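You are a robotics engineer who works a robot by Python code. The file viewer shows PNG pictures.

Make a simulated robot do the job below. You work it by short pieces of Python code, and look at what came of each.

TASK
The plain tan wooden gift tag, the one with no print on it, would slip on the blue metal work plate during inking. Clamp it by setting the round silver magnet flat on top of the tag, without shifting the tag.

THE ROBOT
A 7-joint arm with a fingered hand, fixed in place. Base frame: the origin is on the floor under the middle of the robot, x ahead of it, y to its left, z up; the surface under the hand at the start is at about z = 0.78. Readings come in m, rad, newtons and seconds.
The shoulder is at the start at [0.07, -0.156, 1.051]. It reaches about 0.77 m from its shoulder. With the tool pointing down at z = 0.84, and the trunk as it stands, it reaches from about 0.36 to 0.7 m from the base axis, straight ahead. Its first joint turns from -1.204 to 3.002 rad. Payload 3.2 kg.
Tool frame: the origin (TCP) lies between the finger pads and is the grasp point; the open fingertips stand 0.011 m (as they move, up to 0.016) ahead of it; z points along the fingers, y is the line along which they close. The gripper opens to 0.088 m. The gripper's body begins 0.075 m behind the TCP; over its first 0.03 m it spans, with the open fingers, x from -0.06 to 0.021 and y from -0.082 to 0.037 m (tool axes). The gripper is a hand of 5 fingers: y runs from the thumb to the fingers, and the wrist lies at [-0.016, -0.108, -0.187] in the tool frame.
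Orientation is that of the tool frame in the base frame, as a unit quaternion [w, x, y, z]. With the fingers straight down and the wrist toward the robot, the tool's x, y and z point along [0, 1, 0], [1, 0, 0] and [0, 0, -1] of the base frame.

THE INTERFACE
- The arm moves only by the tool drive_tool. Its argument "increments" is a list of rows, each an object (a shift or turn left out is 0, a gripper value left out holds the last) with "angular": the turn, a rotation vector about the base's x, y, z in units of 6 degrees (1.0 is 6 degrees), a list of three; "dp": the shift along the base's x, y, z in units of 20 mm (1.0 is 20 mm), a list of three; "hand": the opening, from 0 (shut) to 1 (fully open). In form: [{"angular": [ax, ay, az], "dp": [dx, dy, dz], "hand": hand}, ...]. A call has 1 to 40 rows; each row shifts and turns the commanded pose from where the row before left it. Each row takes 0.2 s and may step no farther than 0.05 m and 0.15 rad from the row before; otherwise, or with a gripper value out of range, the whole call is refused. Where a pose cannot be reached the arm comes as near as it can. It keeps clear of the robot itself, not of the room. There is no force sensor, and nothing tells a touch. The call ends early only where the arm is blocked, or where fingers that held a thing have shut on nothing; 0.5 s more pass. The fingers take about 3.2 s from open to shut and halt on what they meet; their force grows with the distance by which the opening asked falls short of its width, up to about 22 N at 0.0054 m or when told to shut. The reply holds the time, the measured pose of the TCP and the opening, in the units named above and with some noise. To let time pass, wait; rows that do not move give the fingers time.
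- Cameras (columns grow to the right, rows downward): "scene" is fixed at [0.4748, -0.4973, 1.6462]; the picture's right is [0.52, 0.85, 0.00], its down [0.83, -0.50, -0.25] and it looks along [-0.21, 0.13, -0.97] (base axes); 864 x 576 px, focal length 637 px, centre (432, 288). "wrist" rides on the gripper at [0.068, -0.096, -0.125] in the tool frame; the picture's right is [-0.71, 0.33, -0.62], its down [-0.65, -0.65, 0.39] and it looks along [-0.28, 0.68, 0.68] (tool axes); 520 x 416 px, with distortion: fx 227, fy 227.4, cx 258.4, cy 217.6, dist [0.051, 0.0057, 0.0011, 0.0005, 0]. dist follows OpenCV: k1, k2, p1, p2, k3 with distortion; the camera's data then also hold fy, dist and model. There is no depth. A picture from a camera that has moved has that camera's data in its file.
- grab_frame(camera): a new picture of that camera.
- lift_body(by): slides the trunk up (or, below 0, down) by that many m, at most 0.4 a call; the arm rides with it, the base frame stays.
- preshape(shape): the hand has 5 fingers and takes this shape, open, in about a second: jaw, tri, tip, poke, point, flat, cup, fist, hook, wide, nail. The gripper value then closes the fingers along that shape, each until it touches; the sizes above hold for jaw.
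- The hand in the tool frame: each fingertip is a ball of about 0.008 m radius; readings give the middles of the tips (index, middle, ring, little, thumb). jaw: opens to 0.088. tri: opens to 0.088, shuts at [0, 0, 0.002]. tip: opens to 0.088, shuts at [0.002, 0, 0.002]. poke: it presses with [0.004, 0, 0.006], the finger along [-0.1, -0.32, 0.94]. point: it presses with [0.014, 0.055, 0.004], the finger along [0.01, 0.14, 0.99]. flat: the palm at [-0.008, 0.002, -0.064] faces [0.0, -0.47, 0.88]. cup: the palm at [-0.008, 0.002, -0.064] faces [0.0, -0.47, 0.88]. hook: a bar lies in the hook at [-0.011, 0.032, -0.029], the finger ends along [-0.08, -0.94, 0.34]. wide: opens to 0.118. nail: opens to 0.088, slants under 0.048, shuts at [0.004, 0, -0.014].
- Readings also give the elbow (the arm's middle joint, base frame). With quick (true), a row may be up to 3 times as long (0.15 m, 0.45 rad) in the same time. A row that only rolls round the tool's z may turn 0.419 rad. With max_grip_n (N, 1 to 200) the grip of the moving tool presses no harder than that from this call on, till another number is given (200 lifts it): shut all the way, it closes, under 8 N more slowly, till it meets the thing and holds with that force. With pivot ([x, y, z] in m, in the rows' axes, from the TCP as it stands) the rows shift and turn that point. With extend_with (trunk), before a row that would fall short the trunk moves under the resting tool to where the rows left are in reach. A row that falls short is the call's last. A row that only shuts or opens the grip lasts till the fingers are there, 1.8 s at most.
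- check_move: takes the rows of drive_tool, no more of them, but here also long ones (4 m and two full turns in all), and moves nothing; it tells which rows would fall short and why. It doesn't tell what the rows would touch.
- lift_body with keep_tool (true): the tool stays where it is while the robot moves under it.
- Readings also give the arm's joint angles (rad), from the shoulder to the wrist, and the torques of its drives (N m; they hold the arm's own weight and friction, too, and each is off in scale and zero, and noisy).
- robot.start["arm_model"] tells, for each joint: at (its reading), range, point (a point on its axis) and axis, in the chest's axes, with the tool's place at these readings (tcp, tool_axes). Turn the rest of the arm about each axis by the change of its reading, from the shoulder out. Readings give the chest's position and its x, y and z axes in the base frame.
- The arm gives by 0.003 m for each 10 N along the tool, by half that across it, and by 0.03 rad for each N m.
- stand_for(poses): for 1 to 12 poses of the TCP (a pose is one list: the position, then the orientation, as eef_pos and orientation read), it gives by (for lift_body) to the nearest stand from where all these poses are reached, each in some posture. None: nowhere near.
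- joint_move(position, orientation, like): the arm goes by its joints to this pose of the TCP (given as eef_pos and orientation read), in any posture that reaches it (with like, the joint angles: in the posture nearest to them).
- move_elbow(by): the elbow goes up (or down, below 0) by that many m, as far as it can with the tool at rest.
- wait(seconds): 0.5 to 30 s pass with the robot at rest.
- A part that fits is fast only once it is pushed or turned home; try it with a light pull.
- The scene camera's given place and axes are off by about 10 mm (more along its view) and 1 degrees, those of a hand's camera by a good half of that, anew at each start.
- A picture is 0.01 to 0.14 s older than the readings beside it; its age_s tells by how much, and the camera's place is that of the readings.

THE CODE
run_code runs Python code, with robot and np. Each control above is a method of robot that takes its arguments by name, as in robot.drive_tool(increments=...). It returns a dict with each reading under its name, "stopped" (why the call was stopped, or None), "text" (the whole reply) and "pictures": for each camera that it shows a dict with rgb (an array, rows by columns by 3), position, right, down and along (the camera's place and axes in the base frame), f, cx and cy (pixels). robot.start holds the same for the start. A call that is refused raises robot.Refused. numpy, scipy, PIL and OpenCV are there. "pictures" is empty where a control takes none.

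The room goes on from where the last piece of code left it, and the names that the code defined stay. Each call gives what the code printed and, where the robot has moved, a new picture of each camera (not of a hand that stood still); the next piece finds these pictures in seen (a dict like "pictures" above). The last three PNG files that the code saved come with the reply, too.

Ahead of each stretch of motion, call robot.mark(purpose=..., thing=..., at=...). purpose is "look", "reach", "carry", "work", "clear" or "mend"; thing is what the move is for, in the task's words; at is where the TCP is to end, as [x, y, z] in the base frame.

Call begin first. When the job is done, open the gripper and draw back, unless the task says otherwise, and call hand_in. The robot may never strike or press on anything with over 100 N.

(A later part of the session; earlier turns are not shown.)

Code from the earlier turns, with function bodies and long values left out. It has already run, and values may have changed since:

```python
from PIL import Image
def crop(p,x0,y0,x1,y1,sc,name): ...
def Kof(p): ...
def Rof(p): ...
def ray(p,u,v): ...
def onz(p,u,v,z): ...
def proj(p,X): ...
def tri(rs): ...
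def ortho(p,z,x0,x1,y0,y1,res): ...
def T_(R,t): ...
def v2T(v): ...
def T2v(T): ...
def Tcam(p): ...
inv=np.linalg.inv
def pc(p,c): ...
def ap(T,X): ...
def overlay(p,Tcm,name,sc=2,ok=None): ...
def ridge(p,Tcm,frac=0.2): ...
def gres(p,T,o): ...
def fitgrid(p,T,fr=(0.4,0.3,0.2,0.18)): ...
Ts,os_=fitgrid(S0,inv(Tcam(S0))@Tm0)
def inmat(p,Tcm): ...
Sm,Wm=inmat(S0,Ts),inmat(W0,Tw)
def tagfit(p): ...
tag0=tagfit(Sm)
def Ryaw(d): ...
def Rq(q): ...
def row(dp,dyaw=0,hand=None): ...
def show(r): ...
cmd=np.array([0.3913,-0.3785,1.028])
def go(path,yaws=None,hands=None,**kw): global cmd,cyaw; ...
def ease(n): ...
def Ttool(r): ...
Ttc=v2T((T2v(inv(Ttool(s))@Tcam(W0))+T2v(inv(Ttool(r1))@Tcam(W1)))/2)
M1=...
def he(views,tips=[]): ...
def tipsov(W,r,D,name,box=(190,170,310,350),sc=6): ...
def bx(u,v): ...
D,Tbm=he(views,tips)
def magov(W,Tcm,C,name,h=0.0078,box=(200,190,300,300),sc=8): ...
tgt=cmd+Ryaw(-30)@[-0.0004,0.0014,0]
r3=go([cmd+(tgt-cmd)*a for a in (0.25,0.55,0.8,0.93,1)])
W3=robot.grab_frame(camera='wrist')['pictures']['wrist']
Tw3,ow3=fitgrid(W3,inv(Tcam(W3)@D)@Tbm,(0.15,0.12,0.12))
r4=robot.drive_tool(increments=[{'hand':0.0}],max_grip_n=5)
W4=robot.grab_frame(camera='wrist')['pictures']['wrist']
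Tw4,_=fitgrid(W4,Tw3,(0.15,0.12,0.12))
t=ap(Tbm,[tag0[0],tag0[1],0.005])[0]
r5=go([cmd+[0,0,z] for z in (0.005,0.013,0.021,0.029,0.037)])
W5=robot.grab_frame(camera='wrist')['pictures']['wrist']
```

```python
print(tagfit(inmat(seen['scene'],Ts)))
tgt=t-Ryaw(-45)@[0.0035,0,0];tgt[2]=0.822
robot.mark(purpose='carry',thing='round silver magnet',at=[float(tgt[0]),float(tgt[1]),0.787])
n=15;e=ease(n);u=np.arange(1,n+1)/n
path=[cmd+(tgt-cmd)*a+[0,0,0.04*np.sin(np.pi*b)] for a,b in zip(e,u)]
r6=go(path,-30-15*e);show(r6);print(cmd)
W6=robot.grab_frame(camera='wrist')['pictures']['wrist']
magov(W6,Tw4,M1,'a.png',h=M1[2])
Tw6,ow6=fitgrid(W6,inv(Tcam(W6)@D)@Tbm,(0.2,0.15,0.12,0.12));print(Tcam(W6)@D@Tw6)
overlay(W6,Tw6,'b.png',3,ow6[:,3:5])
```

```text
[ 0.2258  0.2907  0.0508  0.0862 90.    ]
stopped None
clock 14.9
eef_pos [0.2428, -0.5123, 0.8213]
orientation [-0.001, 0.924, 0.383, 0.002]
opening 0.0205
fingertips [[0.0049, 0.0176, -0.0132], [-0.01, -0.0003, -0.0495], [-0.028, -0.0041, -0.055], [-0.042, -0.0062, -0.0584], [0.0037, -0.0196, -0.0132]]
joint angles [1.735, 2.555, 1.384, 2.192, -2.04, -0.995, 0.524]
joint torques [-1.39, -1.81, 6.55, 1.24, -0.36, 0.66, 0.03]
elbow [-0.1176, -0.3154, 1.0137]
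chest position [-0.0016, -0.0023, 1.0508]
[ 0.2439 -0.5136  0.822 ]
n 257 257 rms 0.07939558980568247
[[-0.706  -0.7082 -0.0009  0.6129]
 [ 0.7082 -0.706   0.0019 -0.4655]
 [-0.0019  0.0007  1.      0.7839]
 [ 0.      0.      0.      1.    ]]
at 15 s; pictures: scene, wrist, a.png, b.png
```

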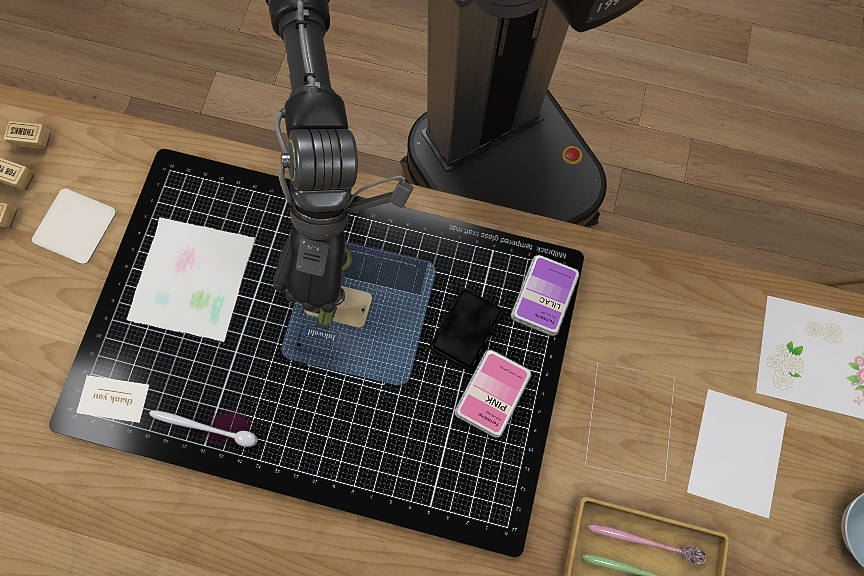

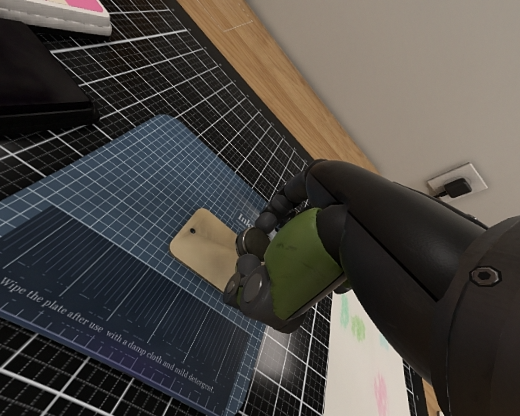

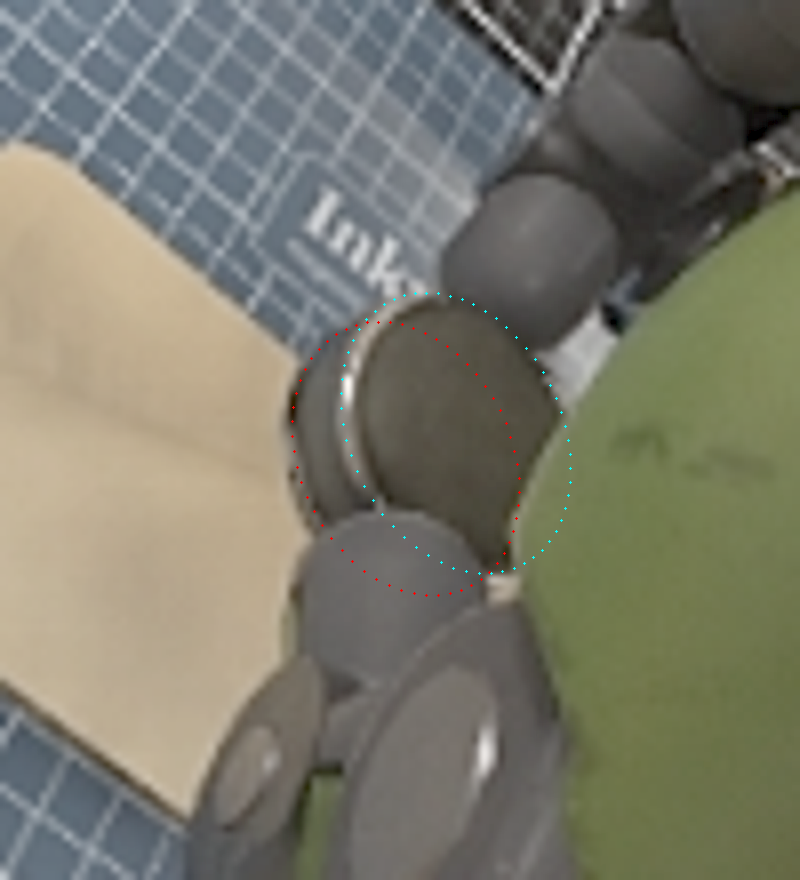

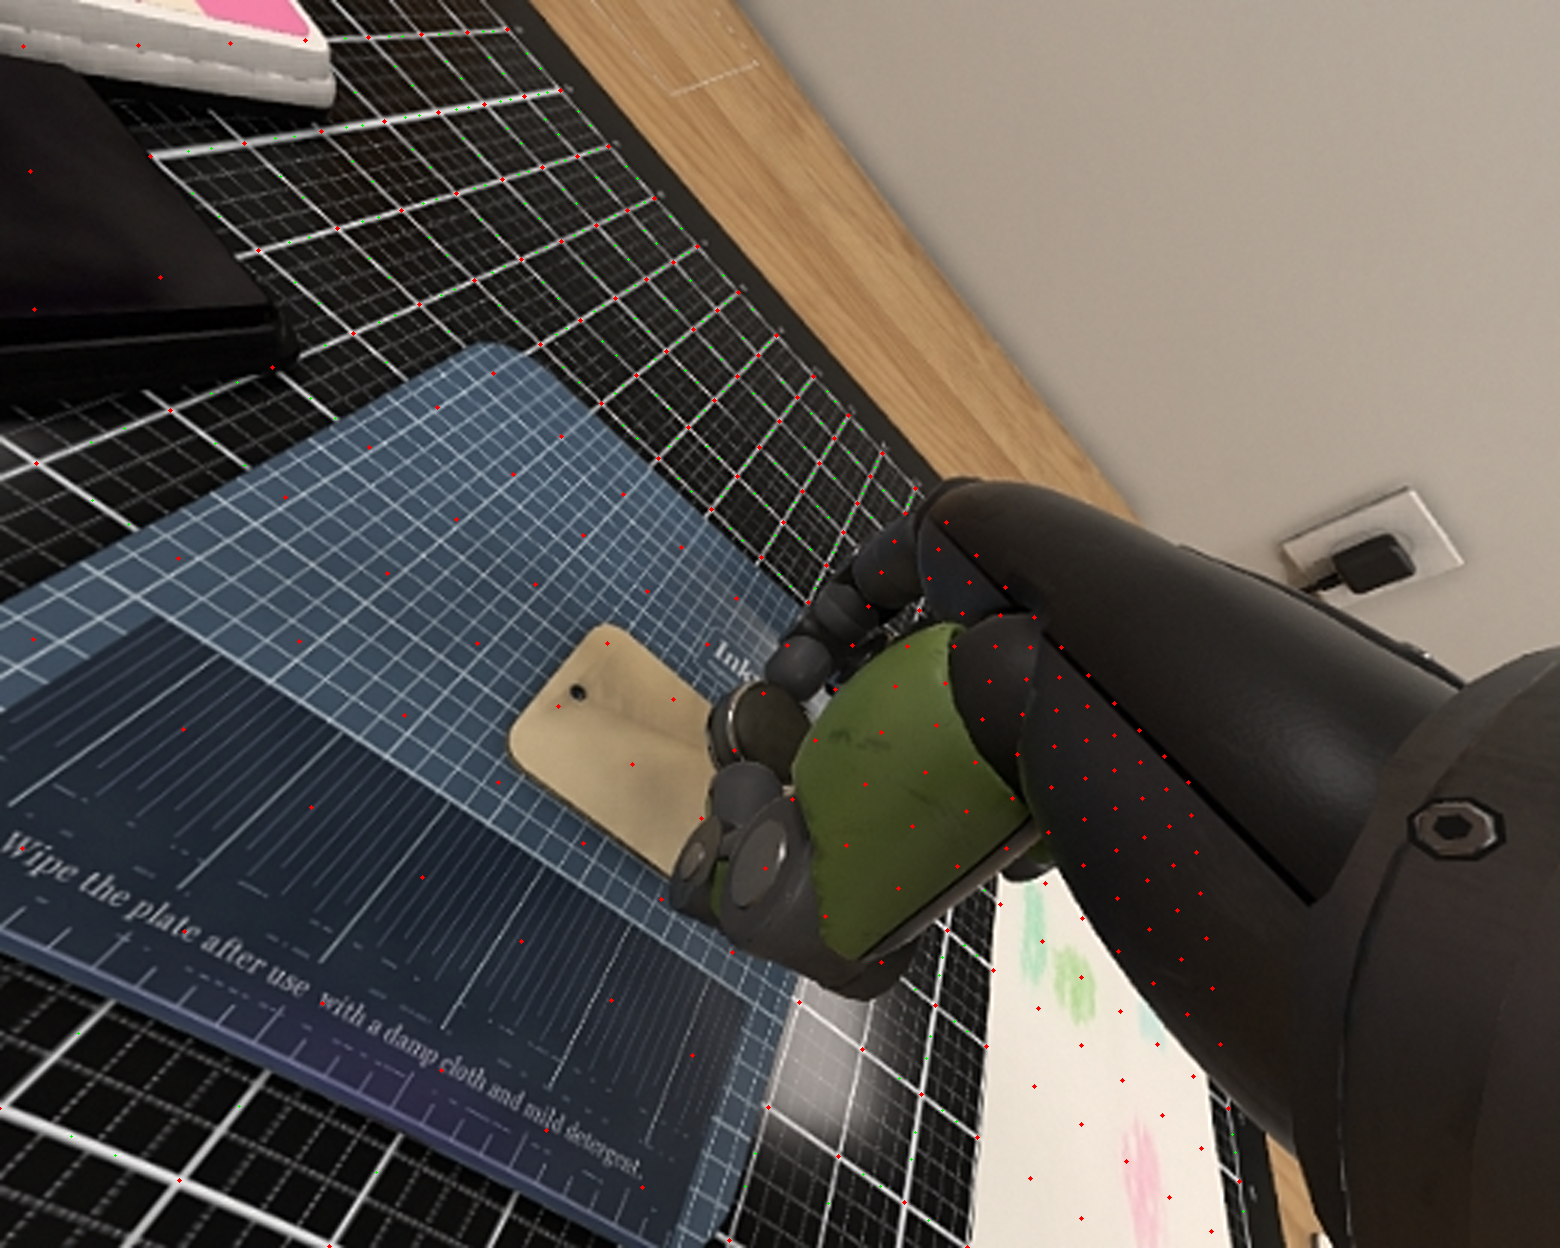

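```python
Wm6=inmat(W6,Tw6);Sm6=inmat(seen['scene'],Ts)
def darkc(p,u,v,r):
    g=p['rgb'][...,0].astype(float);u=int(round(u));v=int(round(v));A=g[v-r:v+r+1,u-r:u+r+1];w=np.clip(np.percentile(A,70)*0.85-A,0,None)
    yy,xx=np.mgrid[-r:r+1,-r:r+1];return u+(w*xx).sum()/w.sum(),v+(w*yy).sum()/w.sum()
hs=darkc(Sm,*proj(Sm,[0.226,0.2555,0.004])[0],3);hs6=darkc(Sm6,*hs,3);hw=darkc(W6,192.3,230.3,5);print(hs,hs6,hw)
H,e=tri([ray(Sm,*hs),ray(Wm6,*hw)]);print('hole',H,e)
Mnow=ap(inv(Tw6)@Tw4,[M1[0],M1[1],0])[0];print('magnet bottom in mat',Mnow,'tilt',(inv(Tw6)@Tw4)[:3,2],'tag',tag0)
a=ortho(Sm,H[2],0.19,0.26,0.24,0.31,0.00012);b=ortho(Wm6,H[2],0.19,0.26,0.24,0.31,0.00012)
Image.fromarray(np.hstack([a,b,a//2+b//2])).save('a.png')
print(inv(Ttool(r6))@Tcam(W6))
```

```text
(np.float64(362.45226130653265), np.float64(309.45299669077093)) (np.float64(362.6521032310506), np.float64(309.636049583418)) (np.float64(192.2160883280757), np.float64(230.30536277602525))
hole [0.2255 0.2553 0.006 ] [np.float64(8.205302354143323e-05), np.float64(8.205302354152986e-05)]
magnet bottom in mat [0.2276 0.2908 0.0412] tilt [-0.0014  0.0029  1.    ] tag [ 0.2259  0.2906  0.086   0.051  -0.    ]
[[-0.7061 -0.6505 -0.2796  0.0696]
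 [ 0.333  -0.6536  0.6797 -0.0957]
 [-0.6249  0.3868  0.6781 -0.1242]
 [ 0.      0.      0.      1.    ]]
at 15 s; pictures: a.png
```

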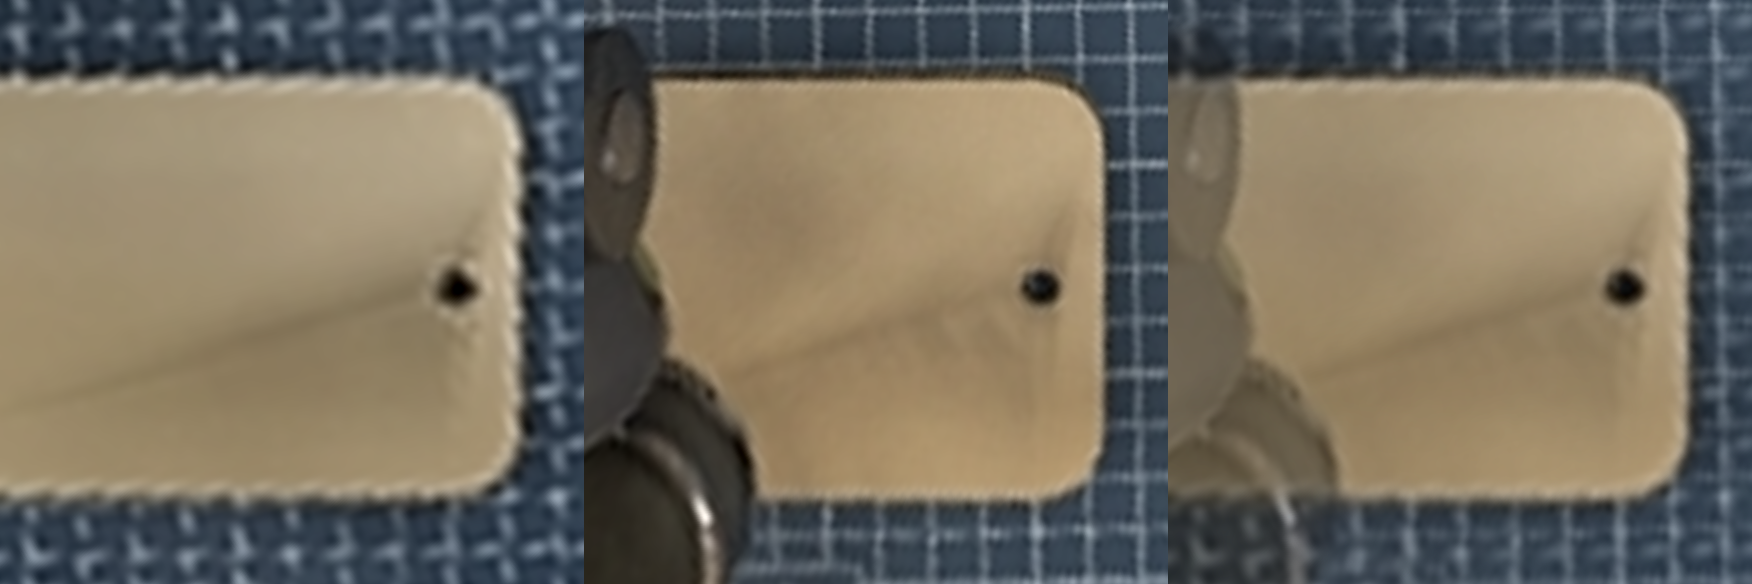

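```python
tgt=cmd+Ryaw(-45)@[0,0.0017,0.0333]
robot.mark(purpose='carry',thing='round silver magnet',at=[float(x) for x in tgt])
r7=go([cmd+(tgt-cmd)*np.array([min(1,1.5*a),min(1,1.5*a),a]) for a in (0.14,0.38,0.62,0.78,0.88,0.94,0.98,1)]);show(r7);print(cmd)
W7=robot.grab_frame(camera='wrist')['pictures']['wrist']
magov(W7,Tw4,M1,'a.png',h=M1[2])
Tw7,ow7=fitgrid(W7,inv(Tcam(W7))@Tcam(W6)@Tw6,(0.2,0.15,0.12,0.12))
print('magnet bottom if unmoved in the pinch',ap(inv(Tw7)@Tw4,[M1[0],M1[1],0])[0])
Wm7=inmat(W7,Tw7);print('hole',onz(Wm7,*darkc(W7,*proj(Wm7,H)[0],5),H[2]),H)
```

```text
stopped None
clock 16.9
eef_pos [0.2469, -0.5131, 0.7895]
orientation [-0.001, 0.924, 0.383, 0.002]
opening 0.0205
fingertips [[0.0049, 0.0176, -0.0132], [-0.01, -0.0003, -0.0495], [-0.028, -0.0041, -0.055], [-0.042, -0.0062, -0.0584], [0.0037, -0.0196, -0.0132]]
joint angles [1.588, 2.499, 1.321, 2.159, -2.087, -0.822, 0.637]
joint torques [-1.17, -0.43, 6.65, 0.86, -0.38, 0.69, 0.04]
elbow [-0.1134, -0.3221, 1.0361]
chest position [-0.0004, -0.0021, 1.0485]
[ 0.2451 -0.5148  0.7887]
n 223 223 rms 0.08013405262294626
magnet bottom if unmoved in the pinch [0.225  0.289  0.0082]
hole [0.2254 0.2551 0.006 ] [0.2255 0.2553 0.006 ]
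at 17 s; pictures: scene, wrist, a.png
```

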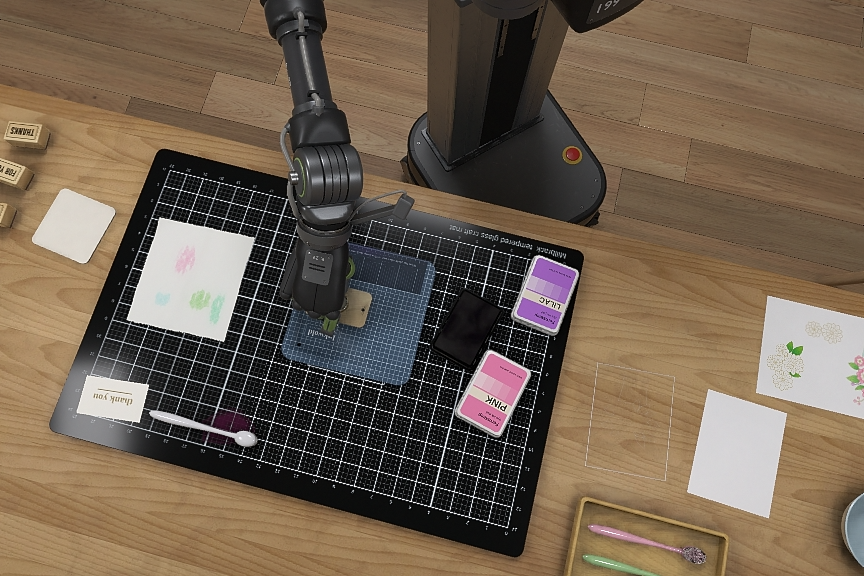

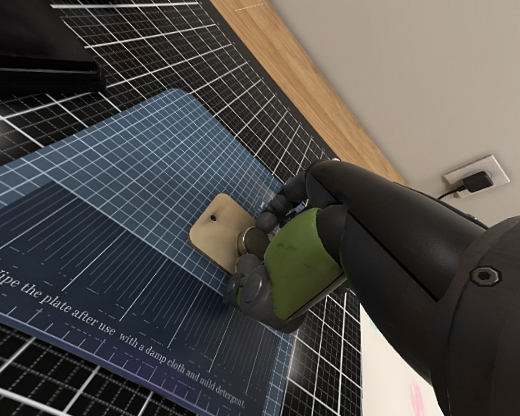

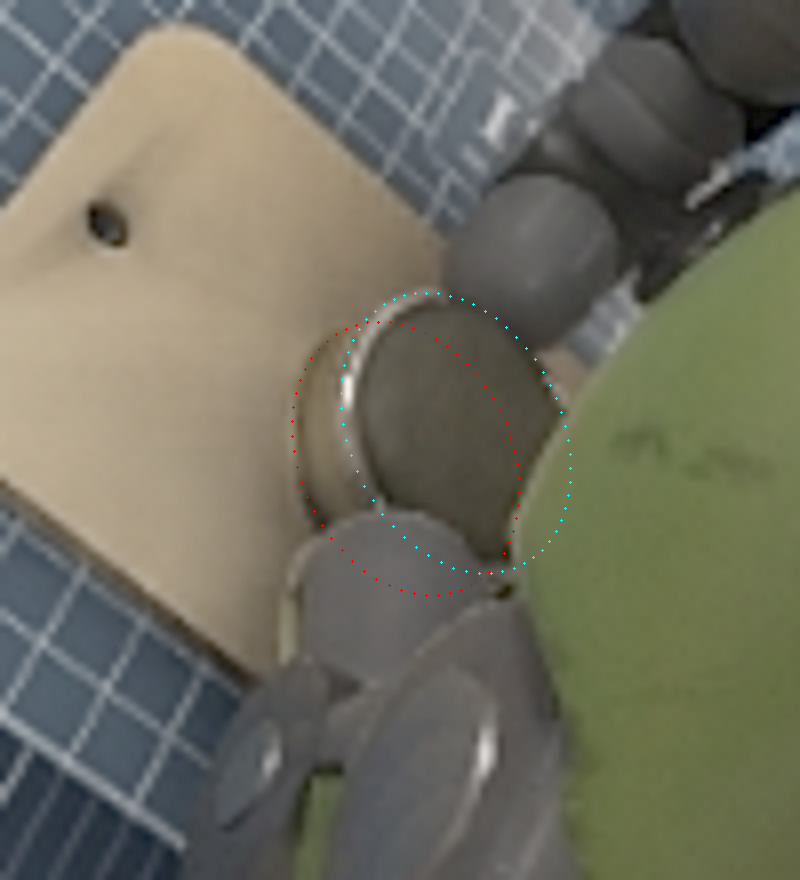

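```python
robot.mark(purpose='carry',thing='round silver magnet',at=[float(x) for x in cmd+[0,0,-0.0011]])
r8=go([cmd+[0,0,-0.0011]]);show(r8)
robot.mark(purpose='clear',thing='round silver magnet',at=[float(x) for x in cmd])
r9=robot.drive_tool(increments=[{'hand':0.034/0.088}]);show(r9)
W9=robot.grab_frame(camera='wrist')['pictures']['wrist']
Tw9,_=fitgrid(W9,inv(Tcam(W9))@Tcam(W7)@Tw7,(0.2,0.15,0.12,0.12))
Mb=ap(inv(Tw9)@Tw4,[M1[0],M1[1],0])[0];print(Mb)
magov(W9,Tw9,[Mb[0],Mb[1],0.006+M1[2]],'a.png',h=M1[2])
Wm9=inmat(W9,Tw9);print('hole',onz(Wm9,*darkc(W9,*proj(Wm9,H)[0],5),H[2]),H)
```

```text
stopped None
clock 17.4
eef_pos [0.2461, -0.5126, 0.7882]
orientation [-0.001, 0.924, 0.383, 0.002]
opening 0.0205
fingertips [[0.0049, 0.0176, -0.0132], [-0.01, -0.0003, -0.0495], [-0.028, -0.0041, -0.055], [-0.042, -0.0062, -0.0584], [0.0037, -0.0196, -0.0132]]
joint angles [1.588, 2.499, 1.318, 2.157, -2.089, -0.82, 0.637]
joint torques [-1.24, -0.54, 6.62, 0.92, -0.36, 0.72, 0.04]
elbow [-0.1134, -0.3221, 1.0361]
chest position [-0.0004, -0.0021, 1.0486]
stopped None
clock 19.0
eef_pos [0.246, -0.5126, 0.7881]
orientation [-0.001, 0.924, 0.383, 0.002]
opening 0.0342
fingertips [[0.0042, 0.025, -0.0139], [-0.0093, -0.0002, -0.0412], [-0.0275, -0.0042, -0.0485], [-0.042, -0.0066, -0.0541], [0.0034, -0.0258, -0.0136]]
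joint angles [1.588, 2.499, 1.318, 2.157, -2.089, -0.82, 0.637]
joint torques [-1.6, -0.08, 6.71, 1.07, -0.31, 0.61, 0.0]
elbow [-0.1134, -0.3221, 1.0361]
chest position [-0.0004, -0.0021, 1.0486]
n 215 215 rms 0.08125624865906161
[0.2248 0.2891 0.0074]
hole [0.2257 0.2551 0.006 ] [0.2255 0.2553 0.006 ]
at 19 s; pictures: scene, wrist, a.png
```

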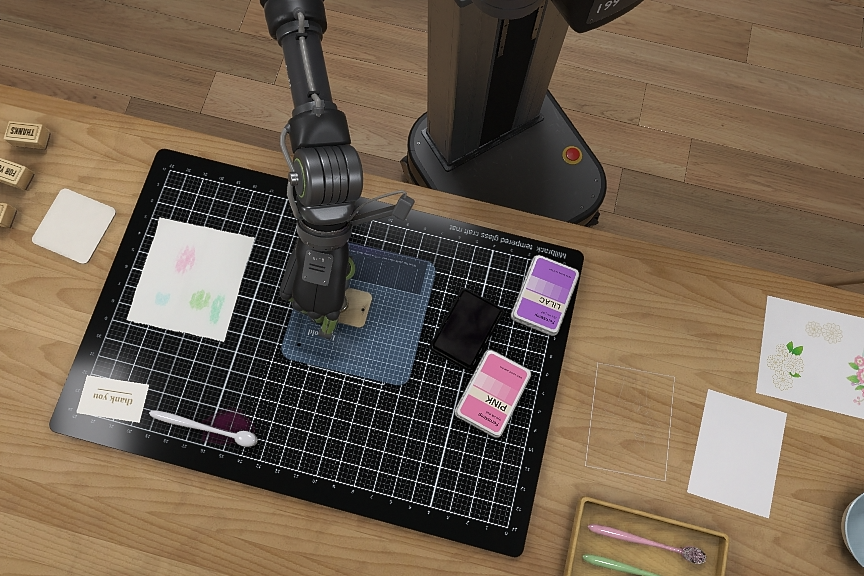

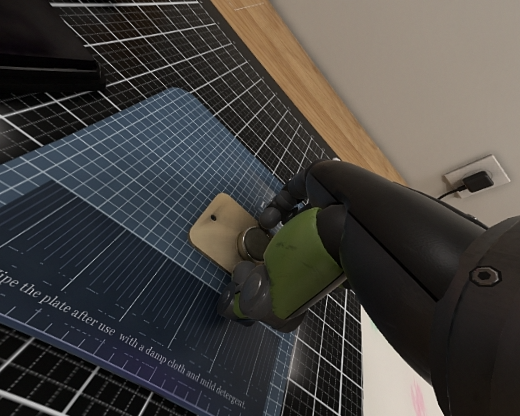

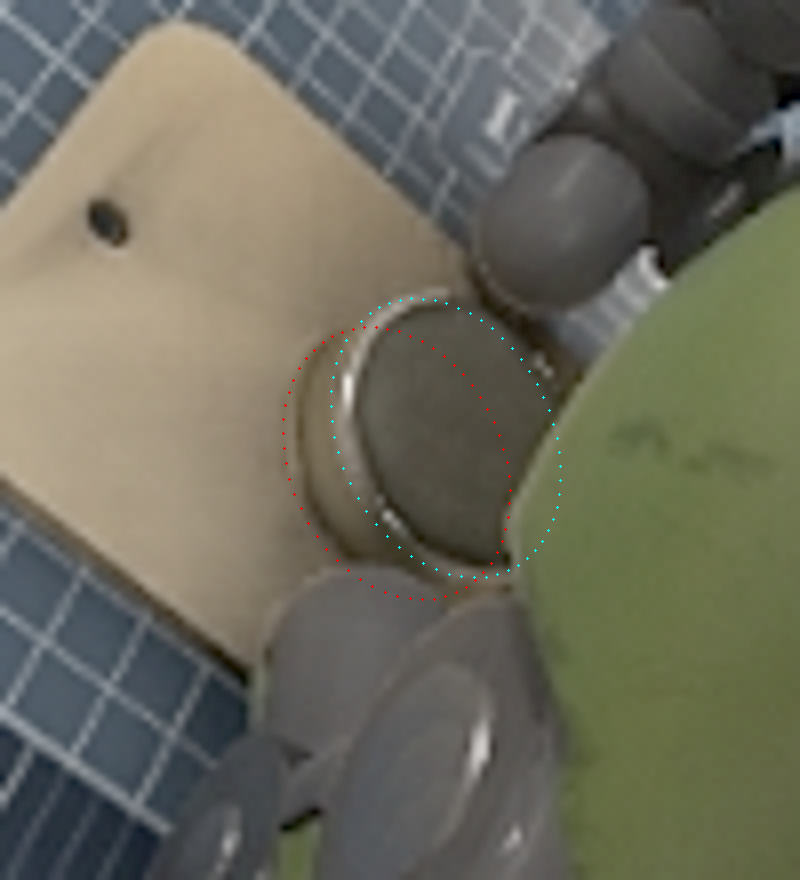

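```python
tgt=cmd+[0,0.025,0.21]
ck=robot.check_move(increments=[row([0,0,0.05]),row([0,0.025,0.16])]);print(ck['text'])
if ck['text'].startswith('every row'):
    robot.mark(purpose='clear',thing='round silver magnet',at=[float(x) for x in tgt])
    zs=np.array([0.005,0.014,0.028,0.048,0.072,0.098,0.124,0.15,0.173,0.191,0.204,0.21])
    path=[cmd+[0,0.025*max(0,(z-0.048)/0.162)**1.5,z] for z in zs]
    hands=np.r_[[0.034/0.088]*3,np.linspace(0.034/0.088,1,9)[1:],1]
    r10=go(path,hands=hands);show(r10)
    S10=robot.grab_frame(camera='scene')['pictures']['scene'];Sm10=inmat(S10,Ts)
    print(tag0,tagfit(Sm10))
    Image.fromarray(np.hstack([ortho(q,0.006,0.17,0.29,0.23,0.35,0.0002) for q in (Sm,Sm10)])).save('a.png')
```

```text
every row is in reach
fingertips at the last pose, as now bent (base frame): [[0.266, -0.503, 1.012], [0.238, -0.496, 1.039], [0.223, -0.505, 1.046], [0.211, -0.514, 1.052], [0.229, -0.468, 1.012]]
stopped None
clock 21.8
eef_pos [0.2454, -0.4871, 0.9975]
orientation [-0.001, 0.924, 0.383, 0.002]
opening 0.0826
fingertips [[0.0016, 0.0461, -0.0004], [-0.0093, -0.0002, -0.0412], [-0.0275, -0.0042, -0.0485], [-0.0423, -0.0068, -0.0537], [0.0002, -0.0535, 0.0022]]
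joint angles [1.655, 2.414, 2.023, 2.166, -1.66, -1.468, 0.518]
joint torques [-1.87, -1.04, 6.15, -0.74, -0.31, 0.62, 0.01]
elbow [-0.101, -0.343, 1.0476]
chest position [-0.0003, -0.002, 1.0486]
[ 0.2259  0.2906  0.086   0.051  -0.    ] [ 0.2259  0.2907  0.0508  0.0862 89.7932]
at 22 s; pictures: scene, wrist, a.png
```

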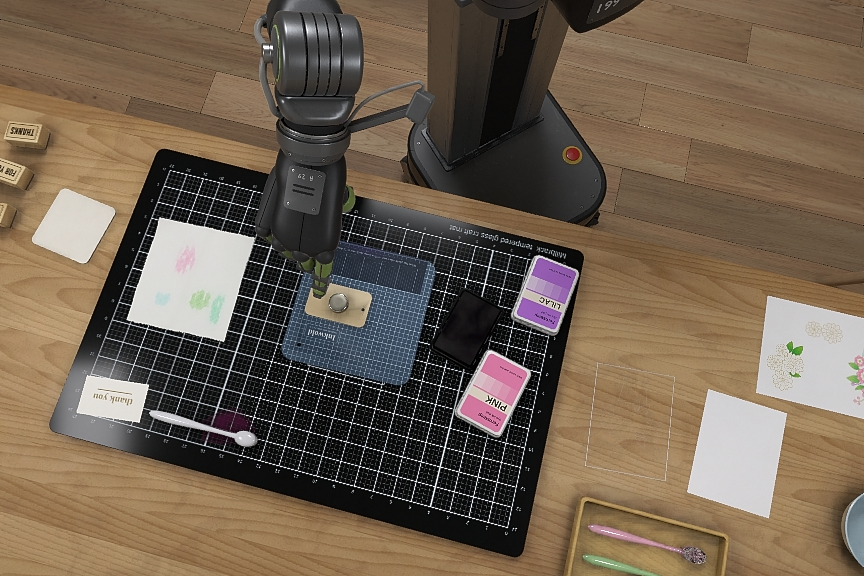

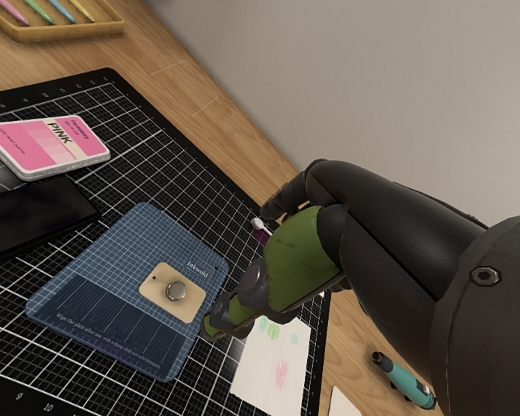

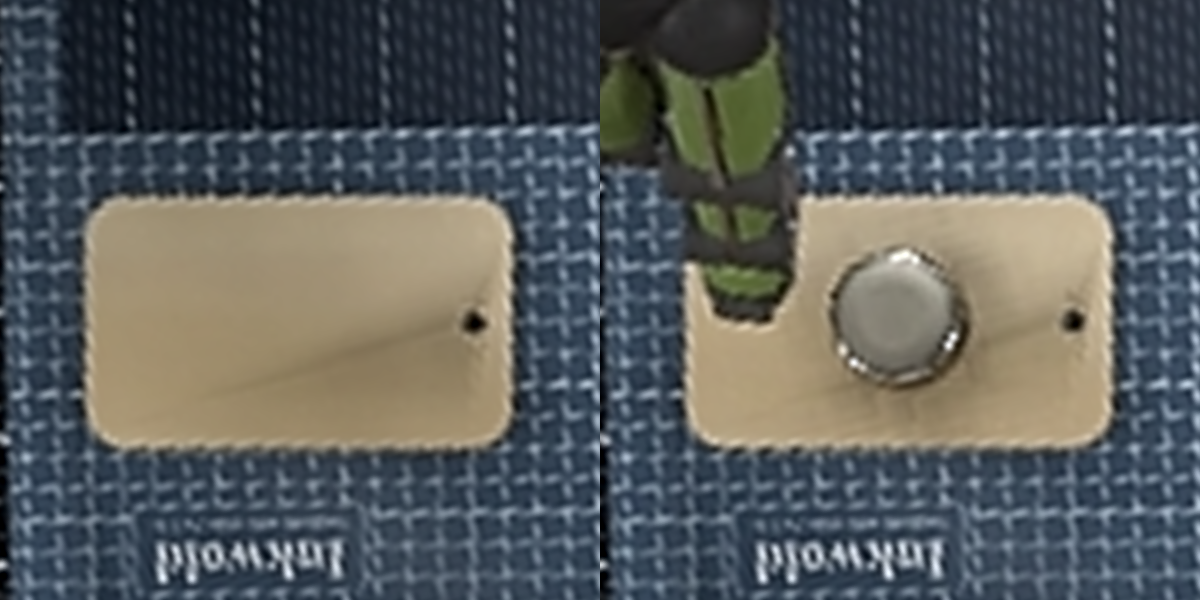

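Request:
hand_in()

```text
Handed in.
```

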